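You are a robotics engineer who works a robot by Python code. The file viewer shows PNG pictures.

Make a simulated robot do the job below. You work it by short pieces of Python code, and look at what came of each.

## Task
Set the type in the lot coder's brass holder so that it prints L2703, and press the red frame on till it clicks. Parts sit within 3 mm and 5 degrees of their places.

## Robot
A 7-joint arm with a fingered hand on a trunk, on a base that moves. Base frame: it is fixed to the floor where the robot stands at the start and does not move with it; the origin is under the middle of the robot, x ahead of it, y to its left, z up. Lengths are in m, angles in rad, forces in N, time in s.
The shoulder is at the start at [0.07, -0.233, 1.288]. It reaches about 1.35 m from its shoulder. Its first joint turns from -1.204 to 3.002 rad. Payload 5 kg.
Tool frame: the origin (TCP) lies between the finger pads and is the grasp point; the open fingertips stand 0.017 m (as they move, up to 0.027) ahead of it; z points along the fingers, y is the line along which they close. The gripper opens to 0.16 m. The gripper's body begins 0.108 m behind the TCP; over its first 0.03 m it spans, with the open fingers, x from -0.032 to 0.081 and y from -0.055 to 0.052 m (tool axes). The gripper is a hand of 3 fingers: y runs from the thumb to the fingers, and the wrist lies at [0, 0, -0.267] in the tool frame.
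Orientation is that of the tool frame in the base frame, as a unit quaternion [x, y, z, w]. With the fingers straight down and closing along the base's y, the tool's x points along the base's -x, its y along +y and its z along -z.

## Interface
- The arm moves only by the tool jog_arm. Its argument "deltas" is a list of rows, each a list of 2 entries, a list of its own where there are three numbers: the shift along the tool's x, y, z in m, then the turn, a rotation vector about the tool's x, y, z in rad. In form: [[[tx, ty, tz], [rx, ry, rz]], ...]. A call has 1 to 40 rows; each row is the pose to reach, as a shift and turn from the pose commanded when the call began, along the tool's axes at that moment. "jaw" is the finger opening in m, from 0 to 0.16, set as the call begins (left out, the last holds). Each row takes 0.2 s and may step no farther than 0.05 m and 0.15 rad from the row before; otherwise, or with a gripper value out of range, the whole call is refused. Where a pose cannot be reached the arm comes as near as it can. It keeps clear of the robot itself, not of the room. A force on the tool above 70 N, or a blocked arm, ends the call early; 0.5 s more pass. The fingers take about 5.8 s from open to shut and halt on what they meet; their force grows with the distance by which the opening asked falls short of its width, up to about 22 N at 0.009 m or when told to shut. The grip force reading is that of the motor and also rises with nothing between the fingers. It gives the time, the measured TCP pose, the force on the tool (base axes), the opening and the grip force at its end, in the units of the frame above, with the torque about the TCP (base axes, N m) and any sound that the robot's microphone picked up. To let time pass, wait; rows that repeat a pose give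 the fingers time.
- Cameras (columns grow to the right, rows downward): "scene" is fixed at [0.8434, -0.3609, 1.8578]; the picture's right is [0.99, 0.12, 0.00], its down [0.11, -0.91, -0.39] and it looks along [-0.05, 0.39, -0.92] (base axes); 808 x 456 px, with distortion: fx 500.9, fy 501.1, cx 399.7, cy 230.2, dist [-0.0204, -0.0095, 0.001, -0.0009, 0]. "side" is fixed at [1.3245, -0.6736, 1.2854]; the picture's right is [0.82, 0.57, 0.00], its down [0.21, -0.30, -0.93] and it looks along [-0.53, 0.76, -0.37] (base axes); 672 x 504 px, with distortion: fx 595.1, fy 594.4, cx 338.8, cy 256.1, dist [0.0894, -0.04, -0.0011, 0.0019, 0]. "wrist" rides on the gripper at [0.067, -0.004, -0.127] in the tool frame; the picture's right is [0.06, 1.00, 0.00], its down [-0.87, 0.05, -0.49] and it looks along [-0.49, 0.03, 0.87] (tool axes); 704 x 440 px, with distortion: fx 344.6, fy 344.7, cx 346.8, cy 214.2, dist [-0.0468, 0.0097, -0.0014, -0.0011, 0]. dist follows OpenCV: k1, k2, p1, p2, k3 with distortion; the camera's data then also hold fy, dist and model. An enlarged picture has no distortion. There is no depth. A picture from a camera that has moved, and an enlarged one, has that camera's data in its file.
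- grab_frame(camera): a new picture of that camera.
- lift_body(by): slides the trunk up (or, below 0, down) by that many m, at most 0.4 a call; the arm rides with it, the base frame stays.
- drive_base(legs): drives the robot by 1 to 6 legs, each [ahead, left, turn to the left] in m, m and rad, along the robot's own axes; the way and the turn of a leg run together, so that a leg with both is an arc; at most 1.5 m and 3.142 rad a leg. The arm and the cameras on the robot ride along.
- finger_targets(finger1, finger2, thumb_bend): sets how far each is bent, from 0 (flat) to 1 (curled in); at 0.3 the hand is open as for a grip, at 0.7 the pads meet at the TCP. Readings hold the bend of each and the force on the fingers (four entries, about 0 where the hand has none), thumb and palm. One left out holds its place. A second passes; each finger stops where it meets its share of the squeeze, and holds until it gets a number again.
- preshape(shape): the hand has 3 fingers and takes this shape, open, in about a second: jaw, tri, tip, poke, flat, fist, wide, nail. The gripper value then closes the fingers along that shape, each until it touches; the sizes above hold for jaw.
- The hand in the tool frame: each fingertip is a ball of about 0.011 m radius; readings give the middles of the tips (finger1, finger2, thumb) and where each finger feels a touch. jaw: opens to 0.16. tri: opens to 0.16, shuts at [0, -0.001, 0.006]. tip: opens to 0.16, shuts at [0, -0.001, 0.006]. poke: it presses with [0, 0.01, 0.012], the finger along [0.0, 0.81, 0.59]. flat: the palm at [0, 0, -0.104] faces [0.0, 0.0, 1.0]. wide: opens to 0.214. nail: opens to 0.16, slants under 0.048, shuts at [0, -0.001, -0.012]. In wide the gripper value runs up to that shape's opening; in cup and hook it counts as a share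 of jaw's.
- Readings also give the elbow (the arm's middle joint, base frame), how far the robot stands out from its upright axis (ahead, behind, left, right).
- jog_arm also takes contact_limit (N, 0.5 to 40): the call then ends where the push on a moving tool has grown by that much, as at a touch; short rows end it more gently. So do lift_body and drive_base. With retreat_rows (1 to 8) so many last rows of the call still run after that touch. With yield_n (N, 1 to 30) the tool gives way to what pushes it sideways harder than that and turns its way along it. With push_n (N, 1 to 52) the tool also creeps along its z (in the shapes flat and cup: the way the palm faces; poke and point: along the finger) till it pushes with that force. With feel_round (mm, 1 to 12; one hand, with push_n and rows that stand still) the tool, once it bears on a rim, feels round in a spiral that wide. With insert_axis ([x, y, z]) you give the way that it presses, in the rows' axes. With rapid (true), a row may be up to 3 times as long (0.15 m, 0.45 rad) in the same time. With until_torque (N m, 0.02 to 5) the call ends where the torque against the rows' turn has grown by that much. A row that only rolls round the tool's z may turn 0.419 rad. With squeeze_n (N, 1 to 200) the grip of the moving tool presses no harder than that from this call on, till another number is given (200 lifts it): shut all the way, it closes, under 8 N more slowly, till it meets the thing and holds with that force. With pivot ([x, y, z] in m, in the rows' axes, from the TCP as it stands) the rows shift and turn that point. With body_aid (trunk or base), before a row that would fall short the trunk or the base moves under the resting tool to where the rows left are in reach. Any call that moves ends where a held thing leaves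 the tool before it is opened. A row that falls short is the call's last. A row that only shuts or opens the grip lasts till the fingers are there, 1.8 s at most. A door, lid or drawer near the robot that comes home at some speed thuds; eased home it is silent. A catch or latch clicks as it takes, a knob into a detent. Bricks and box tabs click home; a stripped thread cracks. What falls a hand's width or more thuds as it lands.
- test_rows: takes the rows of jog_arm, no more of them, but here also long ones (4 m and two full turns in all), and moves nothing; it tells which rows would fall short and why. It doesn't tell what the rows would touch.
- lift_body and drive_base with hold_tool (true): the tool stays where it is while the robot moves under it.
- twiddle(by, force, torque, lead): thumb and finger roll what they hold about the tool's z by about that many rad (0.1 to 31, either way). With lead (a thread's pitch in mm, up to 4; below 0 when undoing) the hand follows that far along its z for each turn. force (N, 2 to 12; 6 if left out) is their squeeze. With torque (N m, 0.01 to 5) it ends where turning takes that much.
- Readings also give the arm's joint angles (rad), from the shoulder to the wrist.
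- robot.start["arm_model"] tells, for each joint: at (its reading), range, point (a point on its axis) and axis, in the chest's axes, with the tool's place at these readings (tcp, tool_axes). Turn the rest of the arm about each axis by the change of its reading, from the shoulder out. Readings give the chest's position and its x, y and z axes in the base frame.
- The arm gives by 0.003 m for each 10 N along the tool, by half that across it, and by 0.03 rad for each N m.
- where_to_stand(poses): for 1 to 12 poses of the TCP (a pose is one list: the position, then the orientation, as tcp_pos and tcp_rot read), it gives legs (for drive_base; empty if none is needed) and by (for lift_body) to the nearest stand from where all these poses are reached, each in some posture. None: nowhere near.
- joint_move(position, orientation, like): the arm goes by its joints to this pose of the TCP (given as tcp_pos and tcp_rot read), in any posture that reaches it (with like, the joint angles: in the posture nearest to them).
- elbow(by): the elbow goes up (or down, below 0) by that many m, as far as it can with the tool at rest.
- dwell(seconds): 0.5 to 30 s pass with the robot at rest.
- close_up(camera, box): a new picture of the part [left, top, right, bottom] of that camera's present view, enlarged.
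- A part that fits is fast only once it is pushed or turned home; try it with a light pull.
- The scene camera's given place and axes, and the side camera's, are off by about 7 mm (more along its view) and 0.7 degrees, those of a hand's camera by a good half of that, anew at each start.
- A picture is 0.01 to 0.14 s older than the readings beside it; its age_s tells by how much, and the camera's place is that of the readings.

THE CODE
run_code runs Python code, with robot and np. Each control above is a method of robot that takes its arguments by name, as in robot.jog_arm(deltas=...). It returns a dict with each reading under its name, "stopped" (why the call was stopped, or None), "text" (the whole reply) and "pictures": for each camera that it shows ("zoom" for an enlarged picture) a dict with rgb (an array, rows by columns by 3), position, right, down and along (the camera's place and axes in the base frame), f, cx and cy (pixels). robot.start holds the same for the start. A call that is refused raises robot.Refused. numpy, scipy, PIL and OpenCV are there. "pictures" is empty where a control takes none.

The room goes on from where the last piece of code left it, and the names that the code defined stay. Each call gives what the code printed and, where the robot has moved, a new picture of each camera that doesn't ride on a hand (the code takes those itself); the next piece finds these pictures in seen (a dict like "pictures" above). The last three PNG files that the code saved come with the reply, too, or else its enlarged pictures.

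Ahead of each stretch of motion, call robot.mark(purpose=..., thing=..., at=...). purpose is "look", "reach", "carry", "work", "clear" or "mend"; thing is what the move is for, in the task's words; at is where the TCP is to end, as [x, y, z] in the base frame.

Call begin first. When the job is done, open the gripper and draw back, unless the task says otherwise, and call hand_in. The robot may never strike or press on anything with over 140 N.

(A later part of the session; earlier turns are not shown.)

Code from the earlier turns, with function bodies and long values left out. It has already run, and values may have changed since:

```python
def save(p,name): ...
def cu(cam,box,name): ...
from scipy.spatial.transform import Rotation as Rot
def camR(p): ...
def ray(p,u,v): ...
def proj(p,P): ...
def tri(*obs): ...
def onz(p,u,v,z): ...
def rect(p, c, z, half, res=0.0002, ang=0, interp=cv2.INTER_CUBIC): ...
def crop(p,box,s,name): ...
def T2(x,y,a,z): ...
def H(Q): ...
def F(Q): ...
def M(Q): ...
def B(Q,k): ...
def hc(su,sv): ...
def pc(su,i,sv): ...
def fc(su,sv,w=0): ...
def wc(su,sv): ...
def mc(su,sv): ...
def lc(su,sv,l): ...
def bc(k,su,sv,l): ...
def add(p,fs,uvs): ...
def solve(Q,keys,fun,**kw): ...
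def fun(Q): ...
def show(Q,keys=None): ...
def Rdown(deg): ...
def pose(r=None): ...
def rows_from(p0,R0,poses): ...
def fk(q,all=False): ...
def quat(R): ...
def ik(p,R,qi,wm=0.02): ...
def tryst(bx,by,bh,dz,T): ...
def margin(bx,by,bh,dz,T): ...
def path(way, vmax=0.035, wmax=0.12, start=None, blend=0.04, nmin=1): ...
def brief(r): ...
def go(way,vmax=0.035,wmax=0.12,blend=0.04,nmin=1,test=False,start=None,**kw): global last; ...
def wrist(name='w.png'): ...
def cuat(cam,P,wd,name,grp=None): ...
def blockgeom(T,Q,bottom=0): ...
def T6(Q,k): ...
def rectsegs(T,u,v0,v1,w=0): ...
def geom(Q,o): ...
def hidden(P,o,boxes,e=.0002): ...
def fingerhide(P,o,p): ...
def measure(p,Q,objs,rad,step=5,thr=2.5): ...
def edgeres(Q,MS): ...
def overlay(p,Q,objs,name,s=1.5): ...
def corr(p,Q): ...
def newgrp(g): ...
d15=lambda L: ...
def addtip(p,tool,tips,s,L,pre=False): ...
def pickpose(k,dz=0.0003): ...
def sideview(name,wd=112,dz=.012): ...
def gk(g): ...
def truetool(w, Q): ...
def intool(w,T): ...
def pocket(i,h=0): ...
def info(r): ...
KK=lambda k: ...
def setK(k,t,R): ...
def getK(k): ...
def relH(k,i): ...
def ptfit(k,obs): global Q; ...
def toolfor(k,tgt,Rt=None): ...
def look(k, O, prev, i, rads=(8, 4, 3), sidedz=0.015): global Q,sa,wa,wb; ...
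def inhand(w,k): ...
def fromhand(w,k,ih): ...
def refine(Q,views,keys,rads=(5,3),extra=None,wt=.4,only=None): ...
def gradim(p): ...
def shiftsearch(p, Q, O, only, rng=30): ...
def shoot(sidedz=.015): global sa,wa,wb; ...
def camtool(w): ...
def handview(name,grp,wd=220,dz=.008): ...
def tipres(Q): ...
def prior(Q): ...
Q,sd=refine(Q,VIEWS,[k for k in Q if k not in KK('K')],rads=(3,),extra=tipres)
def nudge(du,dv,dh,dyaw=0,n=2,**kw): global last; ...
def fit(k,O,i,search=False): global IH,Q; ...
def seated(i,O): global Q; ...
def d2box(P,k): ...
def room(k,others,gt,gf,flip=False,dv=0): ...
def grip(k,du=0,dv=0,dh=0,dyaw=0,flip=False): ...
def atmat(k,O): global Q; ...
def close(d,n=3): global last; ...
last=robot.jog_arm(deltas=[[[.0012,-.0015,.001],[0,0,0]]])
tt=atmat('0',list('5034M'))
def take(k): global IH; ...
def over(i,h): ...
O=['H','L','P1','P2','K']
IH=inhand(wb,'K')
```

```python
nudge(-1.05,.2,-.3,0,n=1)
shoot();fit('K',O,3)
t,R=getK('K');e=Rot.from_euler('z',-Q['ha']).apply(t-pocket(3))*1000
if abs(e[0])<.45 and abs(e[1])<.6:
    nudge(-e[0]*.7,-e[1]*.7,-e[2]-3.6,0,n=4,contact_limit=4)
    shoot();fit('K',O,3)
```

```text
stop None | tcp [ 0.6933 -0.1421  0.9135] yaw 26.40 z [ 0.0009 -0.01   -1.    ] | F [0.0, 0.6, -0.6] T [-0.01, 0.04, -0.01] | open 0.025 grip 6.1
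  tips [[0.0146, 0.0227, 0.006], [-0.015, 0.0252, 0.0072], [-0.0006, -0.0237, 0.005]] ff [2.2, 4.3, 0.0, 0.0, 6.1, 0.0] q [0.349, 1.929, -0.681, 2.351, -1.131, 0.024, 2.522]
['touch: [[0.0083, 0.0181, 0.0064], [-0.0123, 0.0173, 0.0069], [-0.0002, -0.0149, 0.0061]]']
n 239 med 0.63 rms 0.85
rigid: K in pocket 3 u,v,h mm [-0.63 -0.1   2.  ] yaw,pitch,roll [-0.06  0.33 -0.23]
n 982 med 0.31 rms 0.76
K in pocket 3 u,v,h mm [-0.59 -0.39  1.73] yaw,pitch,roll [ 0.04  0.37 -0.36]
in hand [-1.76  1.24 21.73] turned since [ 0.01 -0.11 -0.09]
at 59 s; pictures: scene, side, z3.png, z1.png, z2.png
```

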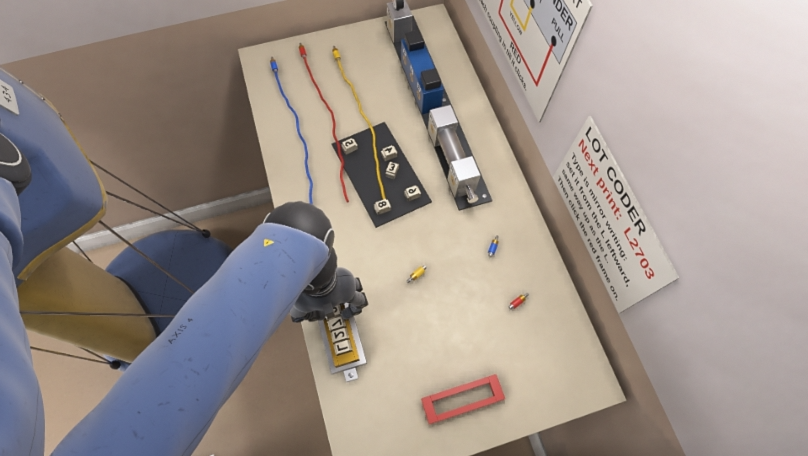

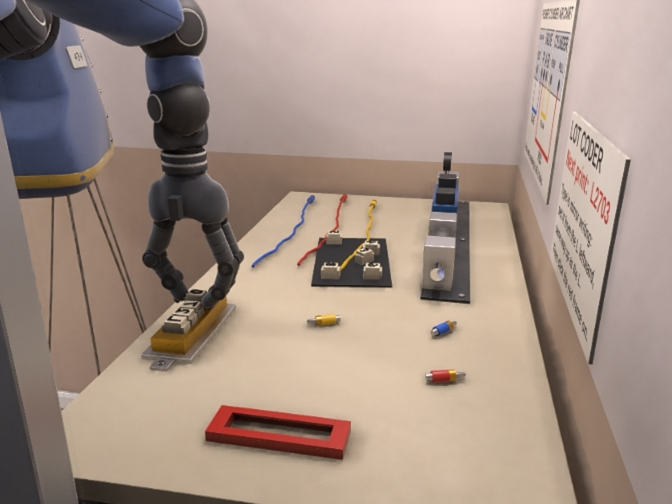

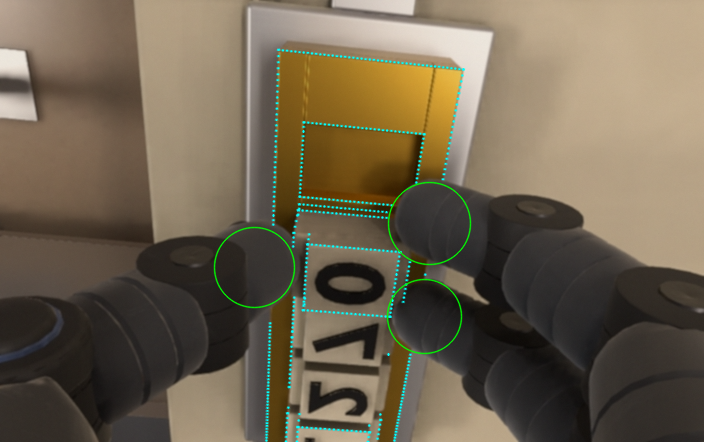

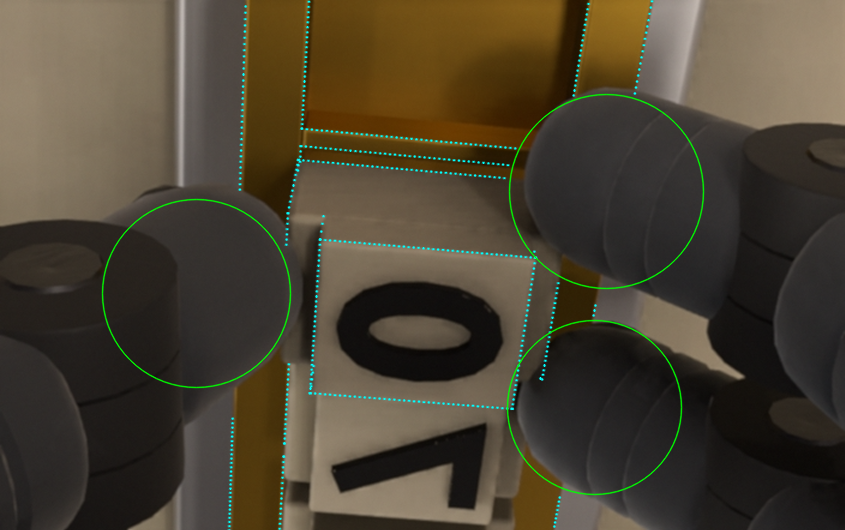

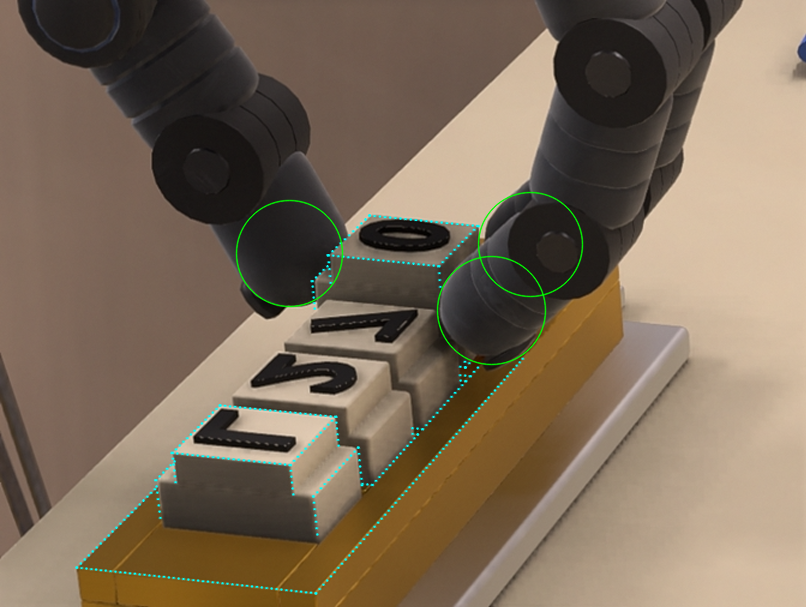

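```python
def insert(du,dv,dh,n=4,lim=4):
    global last
    p,R=pose();Rh=Rot.from_euler('z',Q['ha'])
    rows=[[(R.T@Rh.apply([du,dv,dh*f])/1000).tolist(),[0,0,0]] for f in np.linspace(.12,1,n+1)]
    last=robot.jog_arm(deltas=rows,contact_limit=lim);brief(last);info(last)
insert(.45,.25,-5.4)
shoot();fit('K',O,3)
```

```text
stop None | tcp [ 0.6929 -0.1411  0.9074] yaw 26.40 z [ 0.0009 -0.01   -1.    ] | F [-0.4, 0.3, 0.3] T [-0.01, -0.02, 0.01] | open 0.025 grip 6.2
  tips [[0.0146, 0.0227, 0.006], [-0.0152, 0.0258, 0.0057], [-0.0006, -0.0237, 0.005]] ff [2.2, 5.4, 0.0, 0.0, 6.2, 0.0] q [0.346, 1.922, -0.684, 2.347, -1.129, 0.014, 2.522]
['touch: [[0.0079, 0.0181, 0.0051], [-0.0122, 0.0165, 0.0065], [-0.0005, -0.0141, 0.0063]]']
n 220 med 0.52 rms 1.01
rigid: K in pocket 3 u,v,h mm [-0.07  0.12 -3.53] yaw,pitch,roll [-0.06  0.45 -0.25]
n 915 med 0.32 rms 0.86
K in pocket 3 u,v,h mm [-0.03  0.13 -3.3 ] yaw,pitch,roll [-0.26  0.67 -0.57]
in hand [-1.71  1.27 21.31] turned since [ 0.24 -0.31  0.19]
at 60 s; pictures: scene, side, z3.png, z1.png, z2.png
```

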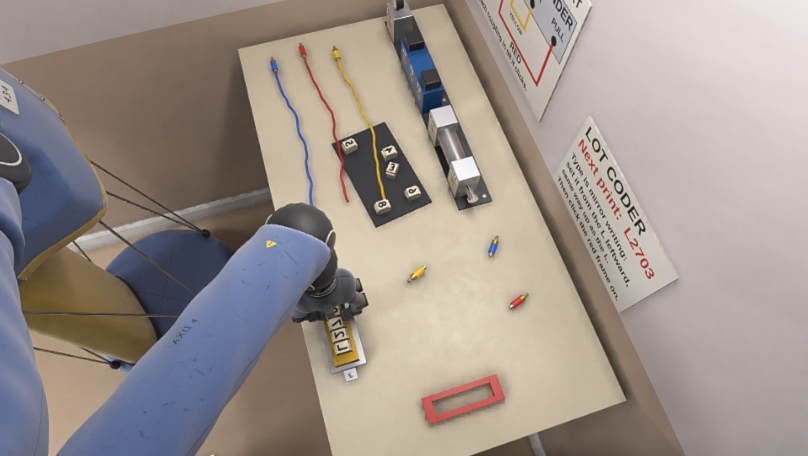

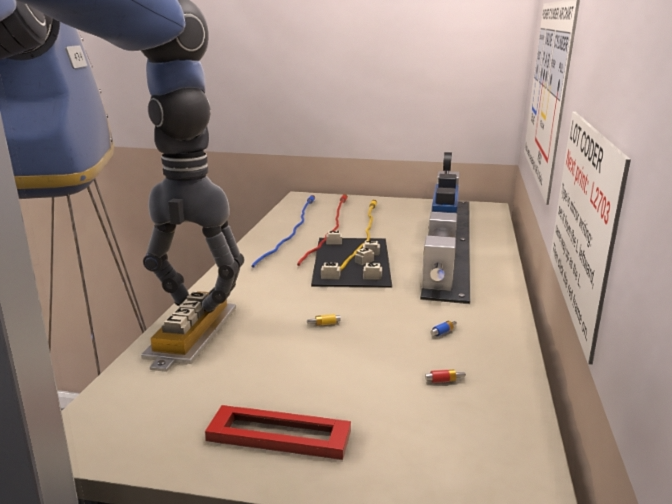

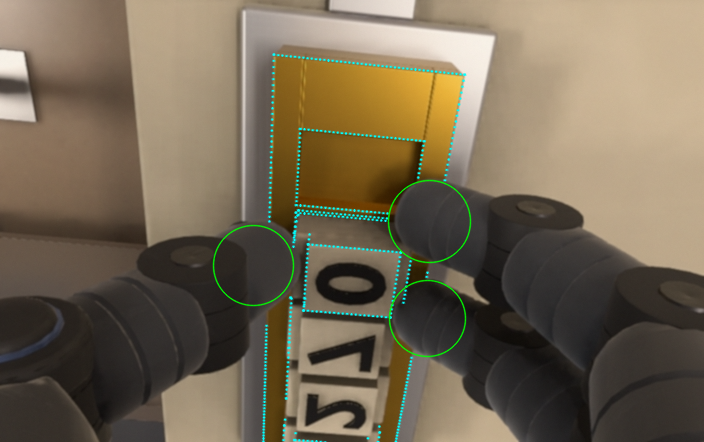

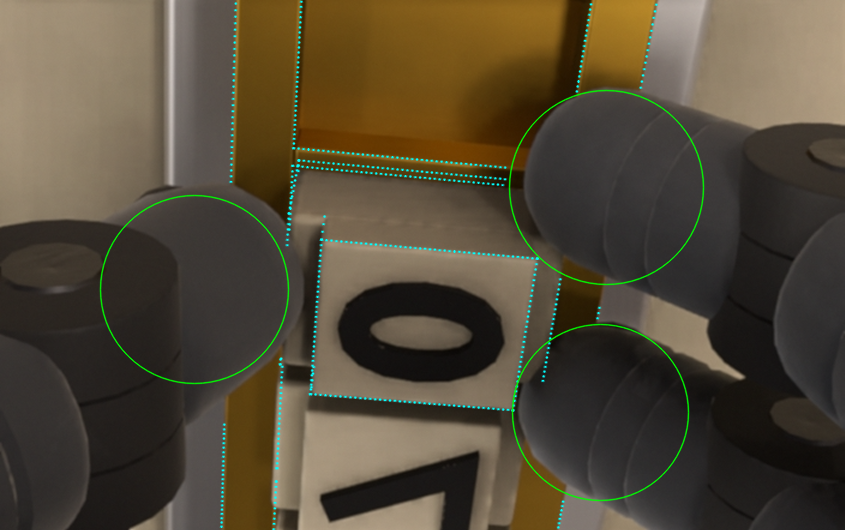

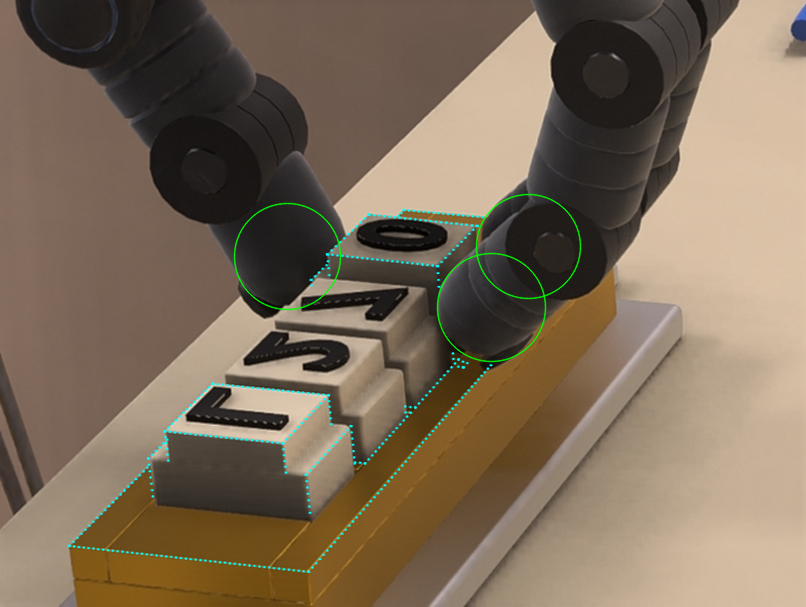

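```python
robot.mark(purpose='clear',thing='type 0',at=pocket(3,.055).tolist())
last=robot.jog_arm(deltas=[[[0,0,0],[0,0,0]]],jaw=0.036);brief(last);info(last)
seated(3,['H','L','P1','P2'])
assert Q['J3z']-Q['hz']<-.0055
p,R=pose()
go([(p+[0,0,.035],R)],vmax=.02)
robot.mark(purpose='reach',thing='type 3',at=grip('3')[0].tolist())
g0=grip('3',-.5,8,65,0,True)
go([((p+g0[0])/2+[0,0,.035],Rdown(142)),g0,grip('3',-.5,8,28,0,True)],blend=.02,wmax=.14)
tt=atmat('3',list('534M'))
```

```text
stop None | tcp [ 0.6927 -0.141   0.9074] yaw 26.40 z [ 0.0009 -0.01   -1.    ] | F [0.6, -0.1, -0.6] T [-0.01, -0.01, 0.01] | open 0.035 grip 0.0
  tips [[0.0148, 0.0287, 0.0061], [-0.0147, 0.0292, 0.0066], [0.0002, -0.0299, 0.0055]] ff [0.0, 0.1, 0.0, 0.0, 0.0, 0.0] q [0.346, 1.922, -0.684, 2.347, -1.129, 0.014, 2.522]
['mean force: [0.4, 0.22, 0.26]']
n 258 med 0.53 rms 1.06
n 1018 med 0.3 rms 0.82
J3 in pocket 3 u,v,h mm [-0.1  -0.1  -6.36] yaw,pitch,roll [ 0.27 -0.29 -0.67]
stop None | tcp [ 0.6916 -0.142   0.9417] yaw 26.40 z [ 0.0009 -0.01   -1.    ] | F [-0.8, 1.3, 0.4] T [-0.01, -0.01, 0.01] | open 0.0352 grip 0.1
  tips [[0.0148, 0.0287, 0.0061], [-0.0147, 0.0292, 0.0066], [0.0003, -0.0313, 0.0051]] ff [0.0, 0.0, 0.0, 0.0, 0.0, 0.1] q [0.37, 1.963, -0.644, 2.363, -1.152, 0.079, 2.532]
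stop None | tcp [0.7749 0.2011 0.9186] yaw 259.22 z [-0.0014  0.0062 -1.    ] | F [-0.4, -0.9, 0.0] T [0.02, 0.01, 0.01] | open 0.0352 grip 0.0
  tips [[0.0148, 0.0287, 0.0061], [-0.0147, 0.0292, 0.0066], [0.0003, -0.0313, 0.0051]] ff [0.1, 0.0, 0.0, 0.0, 0.1, 0.1] q [-0.817, 2.374, 0.4, 1.993, -0.836, 0.248, -1.141]
n 198 med 0.53 rms 0.87
n 845 med 0.3 rms 0.71
moved {'5': [(0.1), (-0.0), (0.0)], '3': [(-0.2), (-0.1), (-1.0)], '4': [(-0.1), (-0.2), (0.3)]}
tool in block du,dv,dh [-1.    7.94 29.73] block in tool (array([-7.8379,  0.9658, 35.7521]), np.float64(-178.91694967367854))
at 69 s; pictures: scene, side, z3.png, z1.png, z2.png
```

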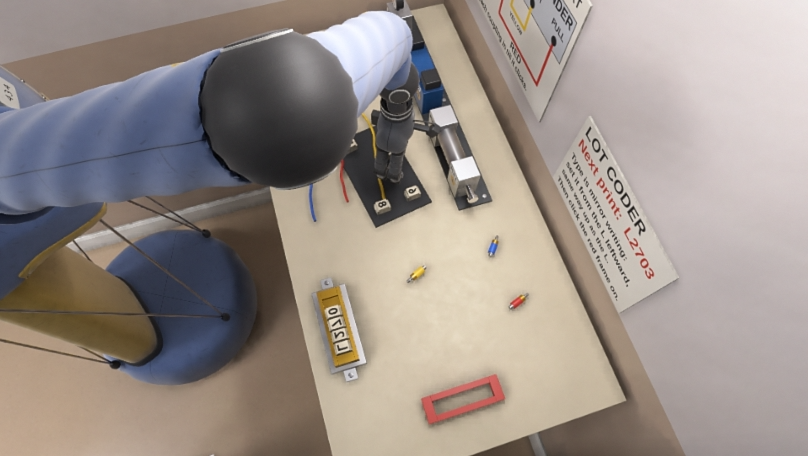

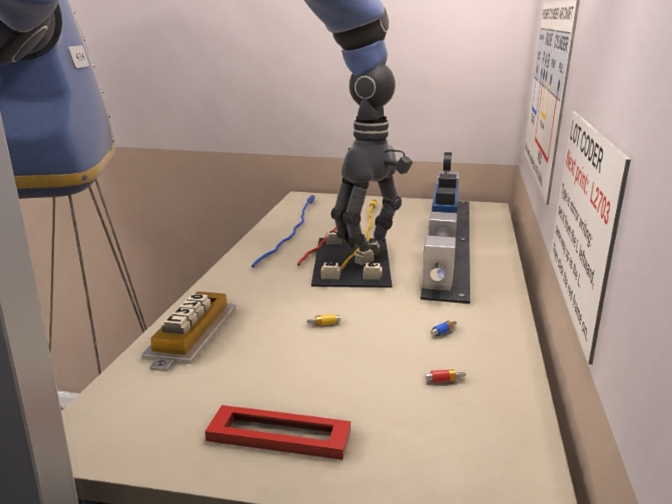

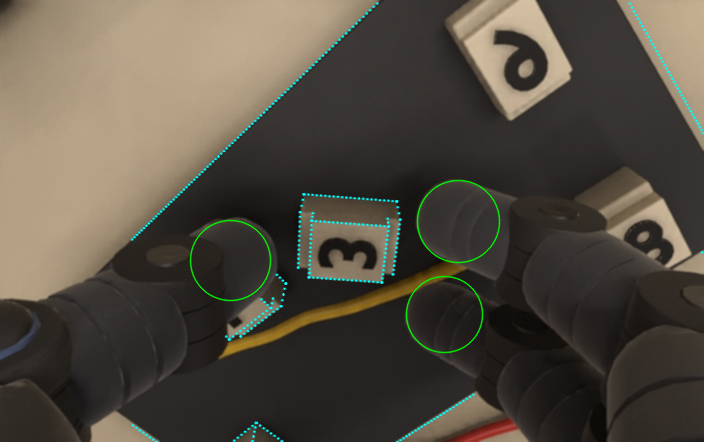

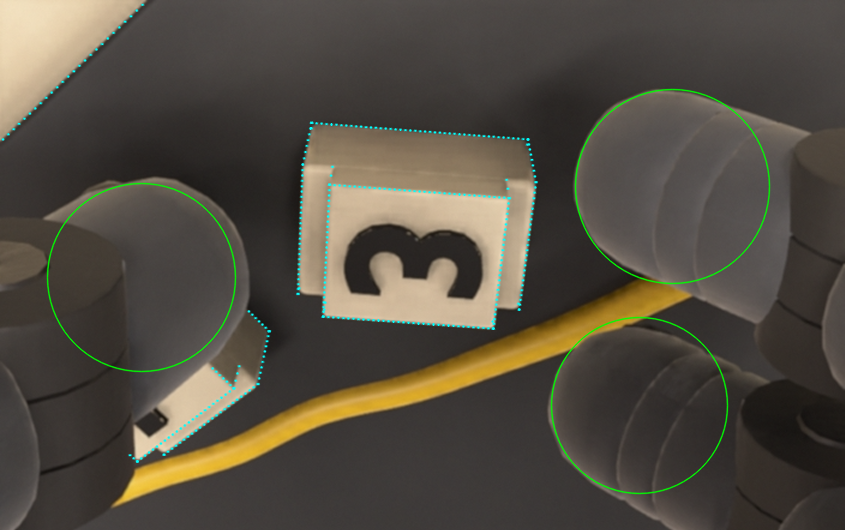

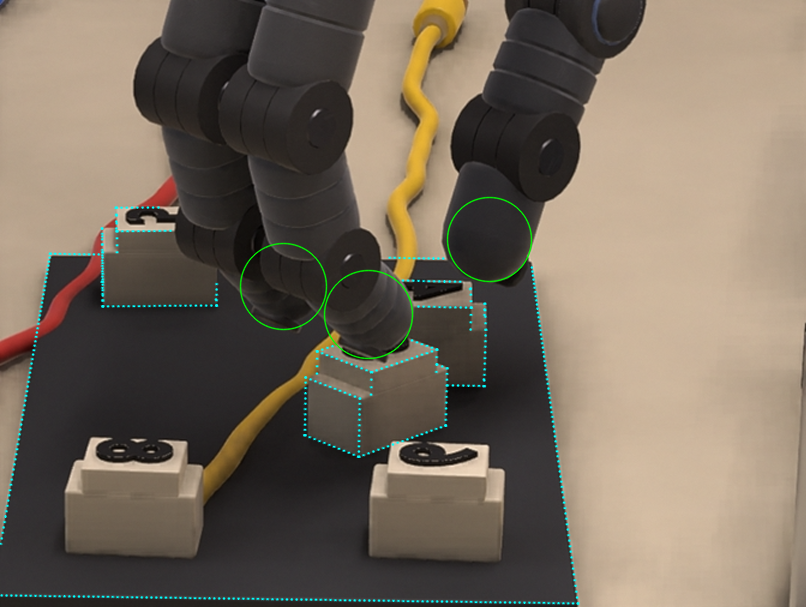

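```python
print(room('3','45',.0025,.006,True,.0085),room('3','45',.001,.006,True,.002))
go([grip('3',.2,8.5,17,0,True),grip('3',.3,8.2,1,0,True),grip('3',1.3,1.8,.3,0,True)],vmax=.007,blend=.002,start=tt,contact_limit=5)
tt=atmat('3',list('534M'))
```

```text
[('thumb', (np.float64(4.1), '4')), ('f1', (np.float64(45.4), '4')), ('f2', (np.float64(61.4), '4'))] [('thumb', (np.float64(-0.1), '4')), ('f1', (np.float64(43.6), '4')), ('f2', (np.float64(57.2), '4'))]
stop None | tcp [0.7692 0.201  0.8902] yaw 258.29 z [ 0.0002  0.002  -1.    ] | F [0.7, -0.5, -0.2] T [0.04, 0.01, -0.01] | open 0.0352 grip 0.0
  tips [[0.0148, 0.0287, 0.0061], [-0.0147, 0.0292, 0.0066], [0.0003, -0.0313, 0.0051]] ff [0.1, 0.1, 0.0, 0.1, 0.0, 0.1] q [-0.864, 2.381, 0.4, 1.993, -0.81, 0.208, -1.115]
n 191 med 0.29 rms 0.56
n 796 med 0.29 rms 0.6
moved {'5': [(-0.2), (0.4), (-0.3)], '3': [(-0.0), (-0.0), (-0.1)], '4': [(0.0), (0.0), (-0.3)]}
tool in block du,dv,dh [0.09 3.57 2.15] block in tool (array([-3.5789, -0.1016,  8.1447]), np.float64(-179.74038296001683))
at 72 s; pictures: scene, side, z3.png, z1.png, z2.png
```

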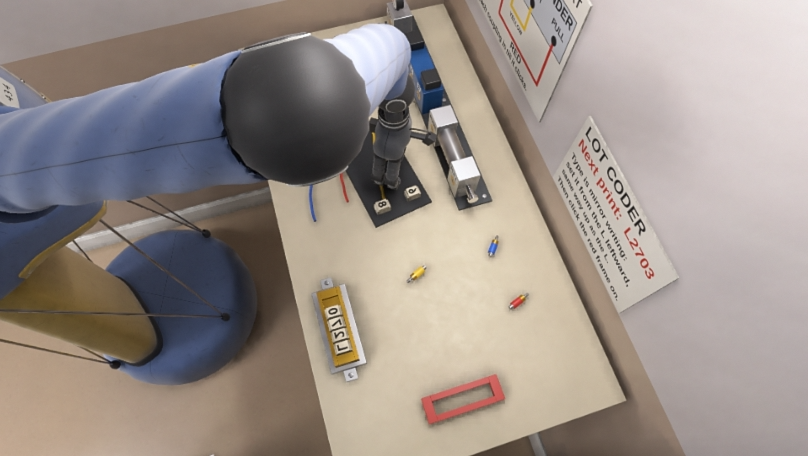

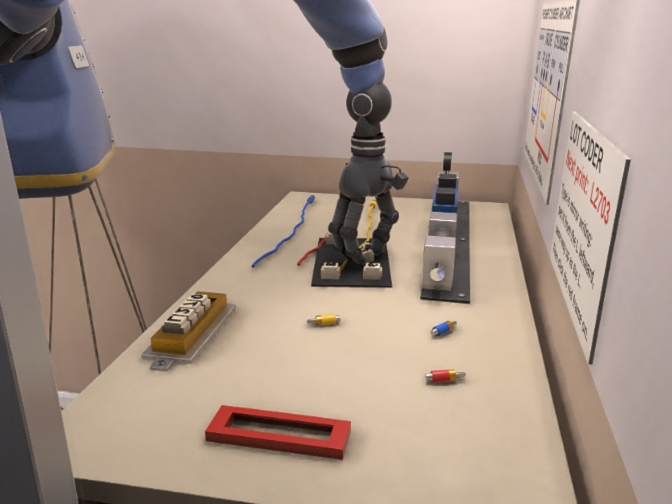

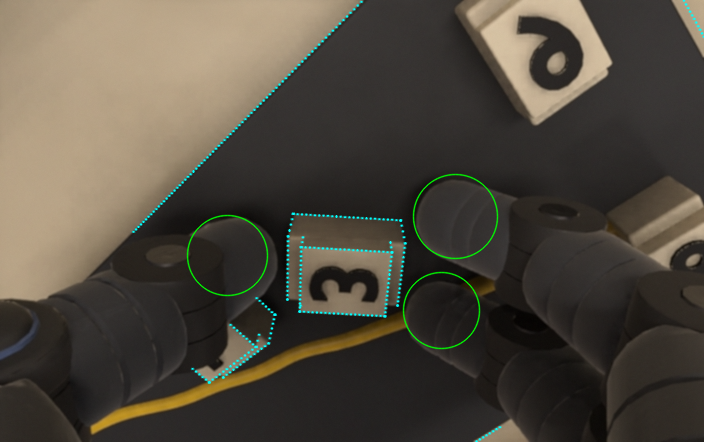

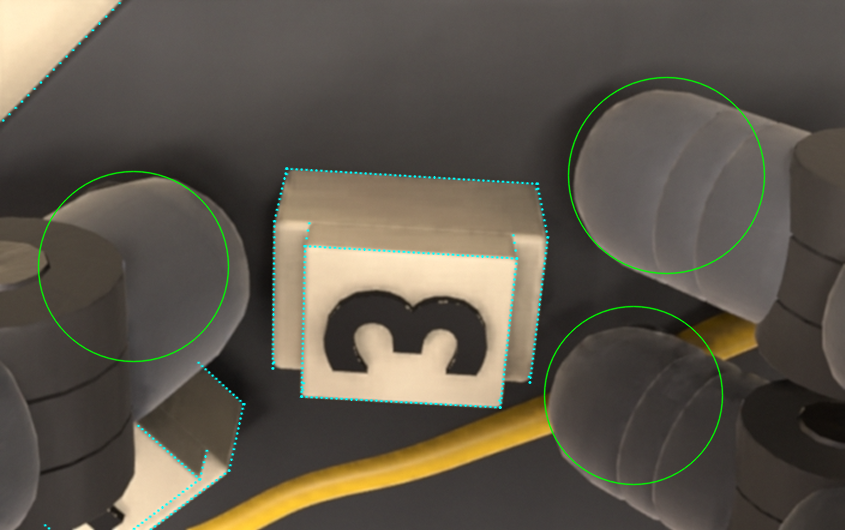

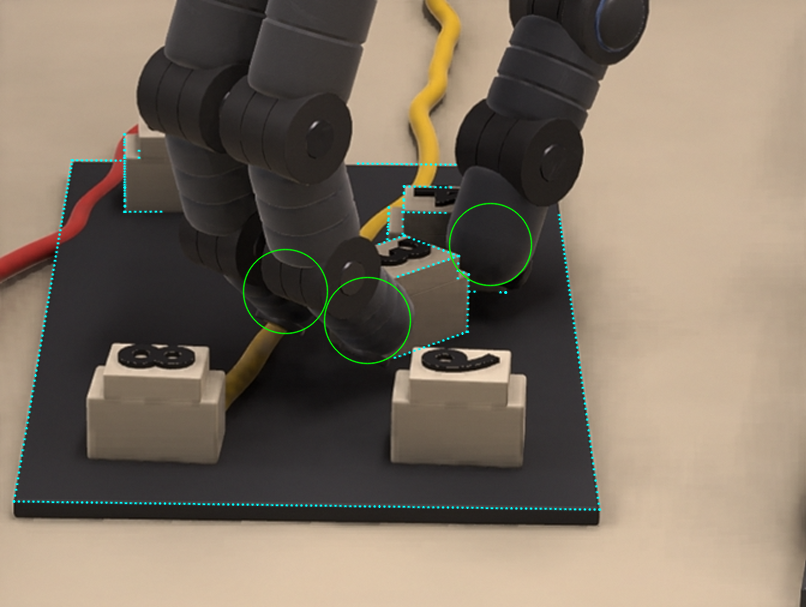

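```python
last=robot.jog_arm(deltas=[[[-.0019,.0005,.0016],[0,0,0]]])
tt=atmat('3',list('534M'));x=intool(wb,B(Q,'3'))[0]
if -2.6<x[0]<-.4:
    close([0,0,0],3)
    c=B(Q,'3')((1.0-x[1])/1000,0,0);Q['x3'],Q['y3']=c[:2]
    tt=atmat('3',list('534M'))
```

```text
n 190 med 0.3 rms 0.8
n 790 med 0.29 rms 0.57
moved {'5': [(-0.2), (0.2), (0.2)], '3': [(0.1), (-0.2), (0.1)], '4': [(-0.1), (0.5), (1.5)]}
tool in block du,dv,dh [0.14 1.75 0.5 ] block in tool (array([-1.7595, -0.1416,  6.4917]), np.float64(-179.66744341200283))
stop None | tcp [0.7684 0.2008 0.8884] yaw 258.29 z [ 0.0002  0.002  -1.    ] | F [0.5, 0.2, 0.4] T [0.02, -0.02, -0.02] | open 0.0243 grip 5.0
  tips [[0.0142, 0.0223, 0.0059], [-0.015, 0.0252, 0.0068], [0.0004, -0.0243, 0.0052]] ff [1.4, 4.4, 0.1, 0.0, 5.5, 0.0] q [-0.867, 2.382, 0.4, 1.995, -0.808, 0.204, -1.112]
['mean force: [0.03, 0.14, 0.21]', 'touch: [[0.0075, 0.0181, 0.0067], [-0.0127, 0.017, 0.0064], [-0.0011, -0.0152, 0.006]]']
n 148 med 0.58 rms 1.08
n 678 med 0.29 rms 0.56
moved {'5': [(-0.1), (0.1), (0.1)], '3': [(-0.4), (0.1), (-2.6)], '4': [(-0.1), (0.5), (0.2)]}
tool in block du,dv,dh [-1.36  1.98 -0.01] block in tool (array([-2.0471,  1.2637,  5.9788]), np.float64(-177.11550642411424))
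at 74 s; pictures: scene, side, z3.png, z1.png, z2.png
```

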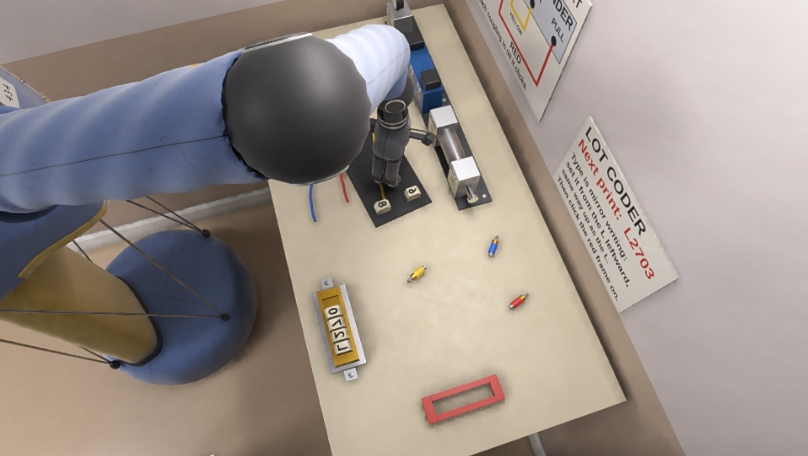

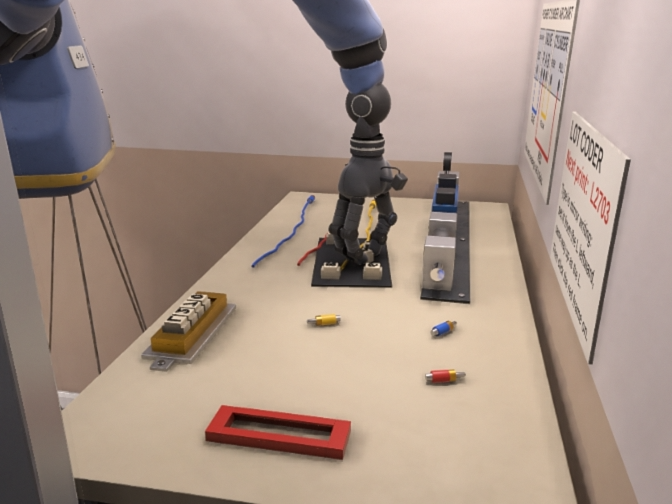

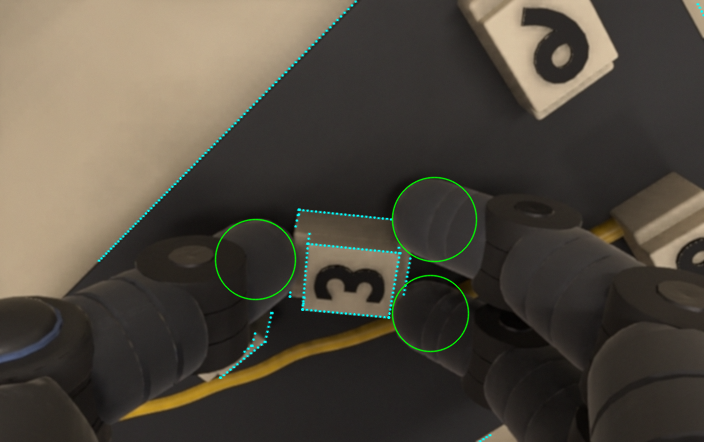

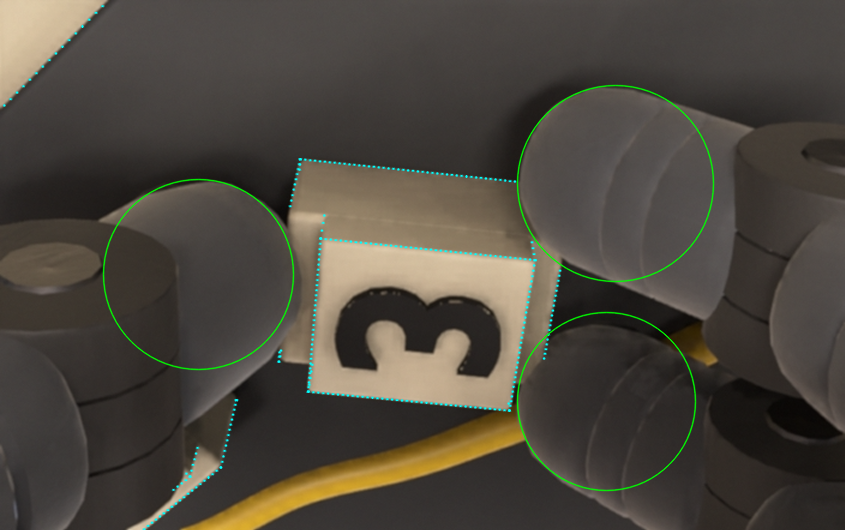

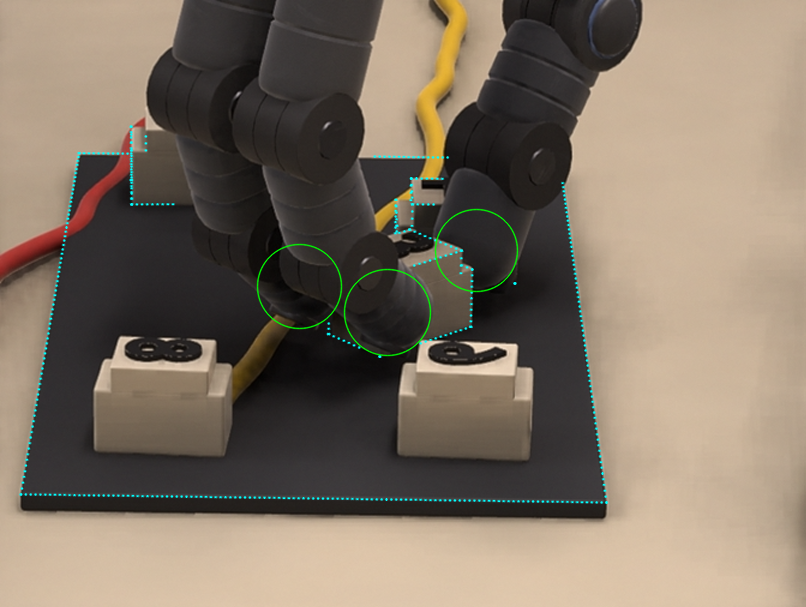

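```python
take('3')
robot.mark(purpose='carry',thing='type 3',at=over(4,-.003)[0].tolist())
a=tt[0]+[0,0,.07];b=over(4,.05)
go([(a,tt[1]),((a+b[0])/2,Rdown(142)),b,over(4,.021)],vmax=.03,wmax=.14,blend=.02,start=tt);info(last)
shoot(.03);O=['H','L','P1','P2','P3','K'];fit('K',O,4,True)
```

```text
stop None | tcp [ 0.6825 -0.1189  0.9317] yaw 26.91 z [ 0.0048  0.0041 -1.    ] | F [-0.9, 1.0, -0.4] T [0.02, -0.01, 0.0] | open 0.0245 grip 6.0
  tips [[0.0149, 0.0211, 0.0061], [-0.015, 0.0252, 0.0068], [0.0004, -0.0243, 0.0052]] ff [1.9, 5.1, 0.1, 0.0, 6.2, 0.1] q [0.286, 1.939, -0.569, 2.384, -1.138, 0.049, 2.578]
['touch: [[0.0065, 0.0178, 0.0071], [-0.0119, 0.0155, 0.007], [-0.001, -0.0148, 0.0061]]']
n 143 med 0.29 rms 0.68
rigid: K in pocket 4 u,v,h mm [-0.27  1.15 19.46] yaw,pitch,roll [-0.22 -0.4  -0.04]
n 192 med 0.21 rms 0.38
n 894 med 0.29 rms 0.75
K in pocket 4 u,v,h mm [-0.52  1.18 19.23] yaw,pitch,roll [-0.99 -0.09  0.16]
in hand [-2.03  1.02 22.04] turned since [0.28 0.2  0.78]
at 81 s; pictures: scene, side, z3.png, z1.png, z2.png
```

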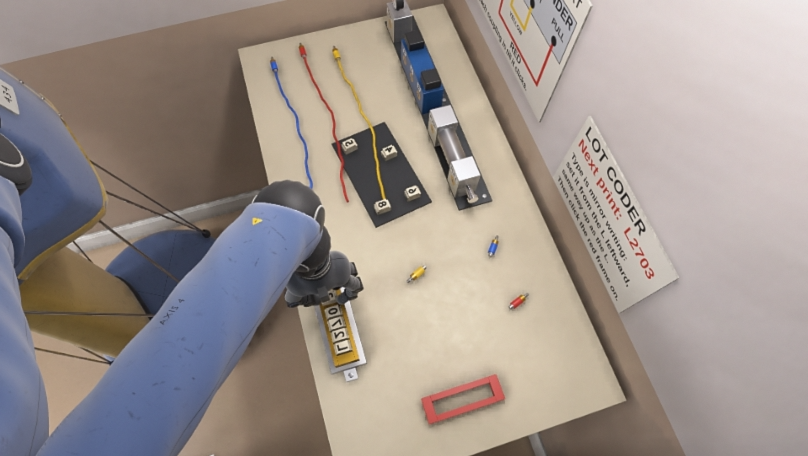

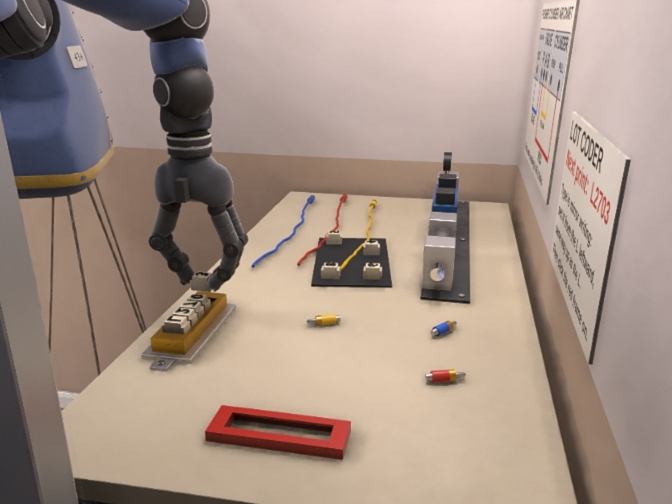

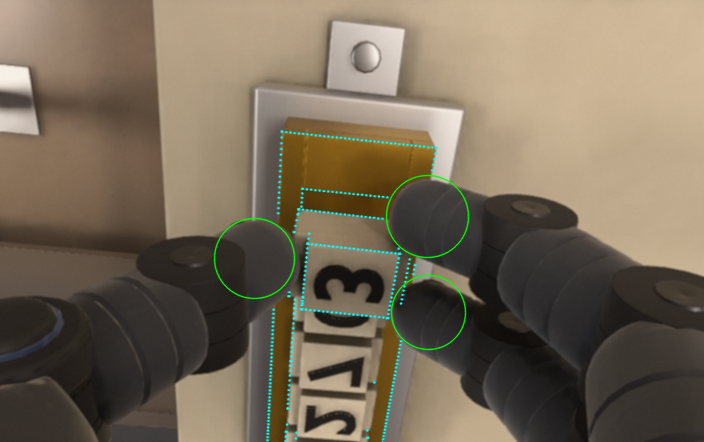

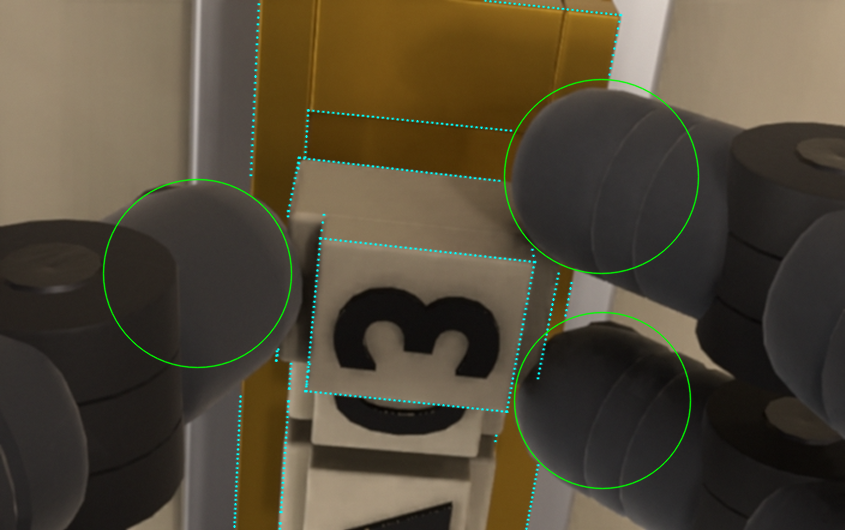

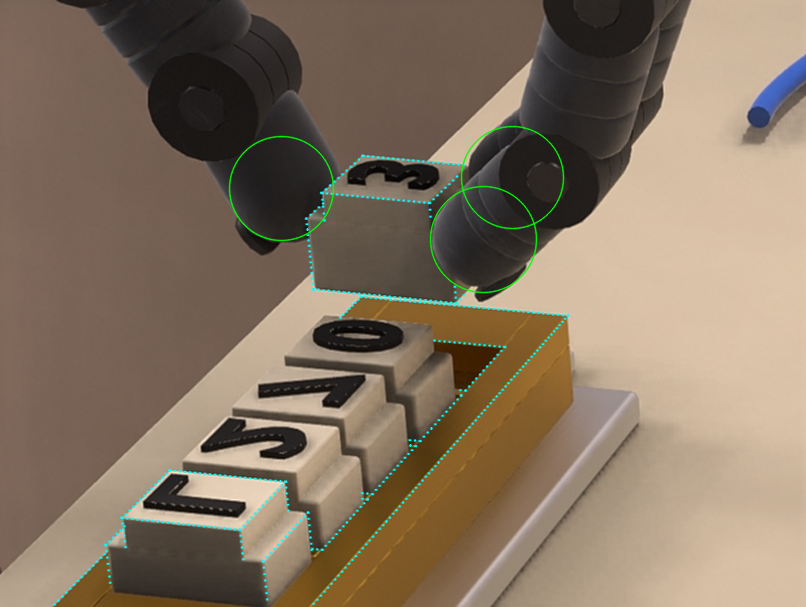

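```python
IH=inhand(wb,'K')
nudge(.35,-1.3,-17.2,1.0,n=4)
shoot();fit('K',O,4)
```

```text
stop None | tcp [ 0.682  -0.122   0.9151] yaw 27.48 z [ 0.001   0.0017 -1.    ] | F [0.5, 1.3, 0.3] T [-0.01, 0.01, 0.01] | open 0.0245 grip 5.1
  tips [[0.0149, 0.0211, 0.0061], [-0.015, 0.0252, 0.0068], [0.0004, -0.0243, 0.0052]] ff [1.9, 5.1, 0.0, 0.1, 6.2, 0.0] q [0.276, 1.922, -0.595, 2.375, -1.124, 0.019, 2.557]
['touch: [[0.0071, 0.0176, 0.0064], [-0.0126, 0.0159, 0.0069], [-0.0008, -0.0149, 0.0059]]']
n 106 med 0.26 rms 0.79
rigid: K in pocket 4 u,v,h mm [-2.03 -2.45  4.02] yaw,pitch,roll [-0.41 -0.01  0.19]
n 744 med 0.31 rms 0.77
K in pocket 4 u,v,h mm [-1.81 -2.53  3.61] yaw,pitch,roll [-0.28  0.08  0.1 ]
in hand [-2.06  1.01 22.07] turned since [ 0.09 -0.1  -0.18]
at 83 s; pictures: scene, side, z3.png, z1.png, z2.png
```

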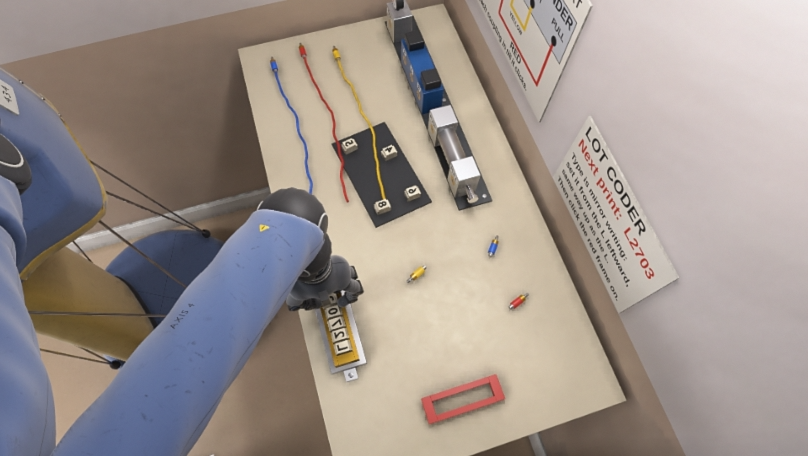

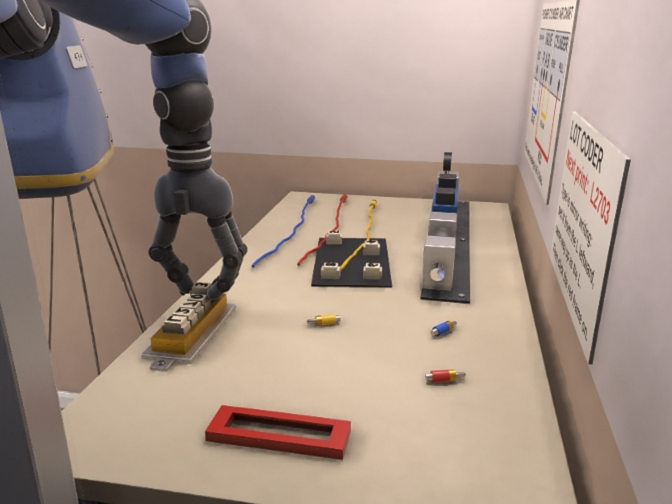

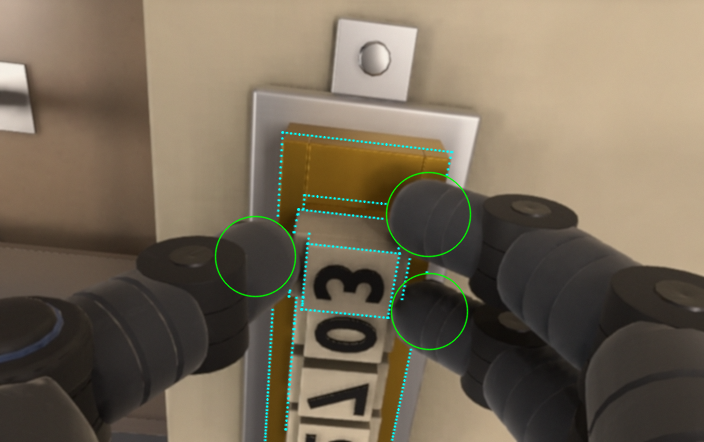

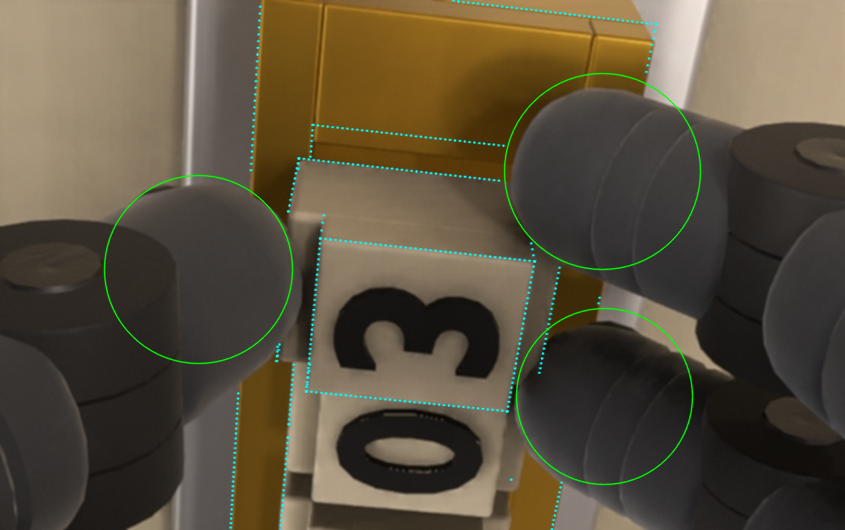

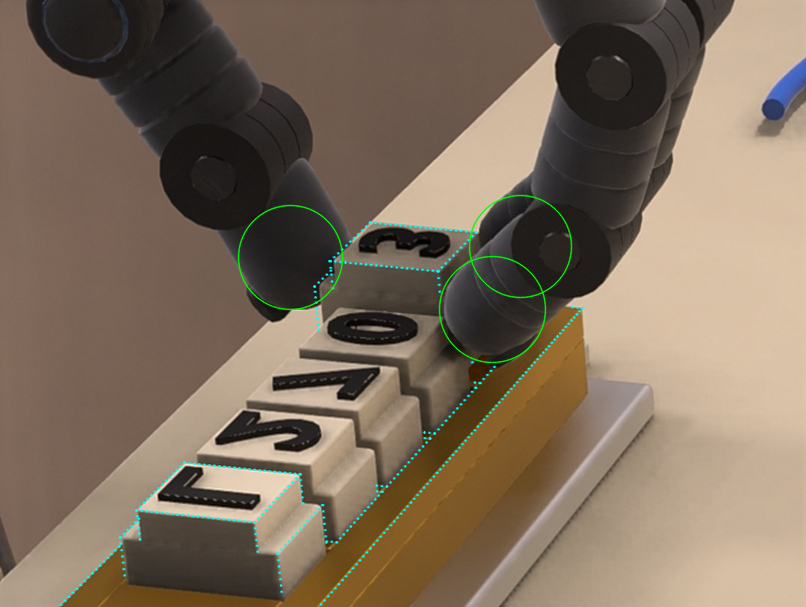

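```python
def fit2(k,O,i,guess):
    global Q
    g=wb['grp'];newgrp(g);fromhand(wb,k,IH);fx=[o for o in O if o!=k and o[0]!='P']
    d=pocket(i)+Rot.from_euler('z',Q['ha']).apply(guess)/1000-getK(k)[0]
    for j in range(3):Q[f'{g}_{j}']+=d[j]
    fromhand(wb,k,IH)
    Q,_=refine(Q,[(wb,O)],gk(g),rads=(4,),only=fx,wt=1);fromhand(wb,k,IH)
    Q,_=refine(Q,[(wb,O),(wa,O)],gk(g),rads=(4,3),only=fx);fromhand(wb,k,IH);print('rigid:',end=' ');relH(k,i)
    Q,sd=refine(Q,[(wb,O),(wa,O),(sa,O)],gk(g)+KK(k),rads=(3,3));relH(k,i);show(Q,gk(g))
    ih=inhand(wb,k);print('in hand',(ih[0]*1000).round(2),'turned since',np.degrees(Rot.from_matrix(ih[1]@IH[1].T).as_rotvec()).round(2))
    overlay(wb,Q,O,'z3.png',1);overlay(wa,Q,O,'z1.png',1.2);overlay(sa,Q,O,'z2.png',1.2)
O=['H','L','P1','J2','J3','K'];fit2('K',O,4,[-.8,-.3,2.5])
```

```text
n 242 med 0.62 rms 1.07
n 512 med 0.58 rms 0.81
rigid: K in pocket 4 u,v,h mm [-1.81 -0.4   3.42] yaw,pitch,roll [-0.37 -0.    0.31]
n 1219 med 0.48 rms 0.8
K in pocket 4 u,v,h mm [-1.79 -0.67  2.85] yaw,pitch,roll [-0.24 -0.    0.26]
{'g31_0': -0.27, 'g31_1': 0.98, 'g31_2': -0.49, 'g31_3': 1.3, 'g31_4': 0.69, 'g31_5': 0.77}
in hand [-2.23  1.03 22.42] turned since [ 0.01 -0.05 -0.12]
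at 83 s; pictures: z3.png, z1.png, z2.png
```

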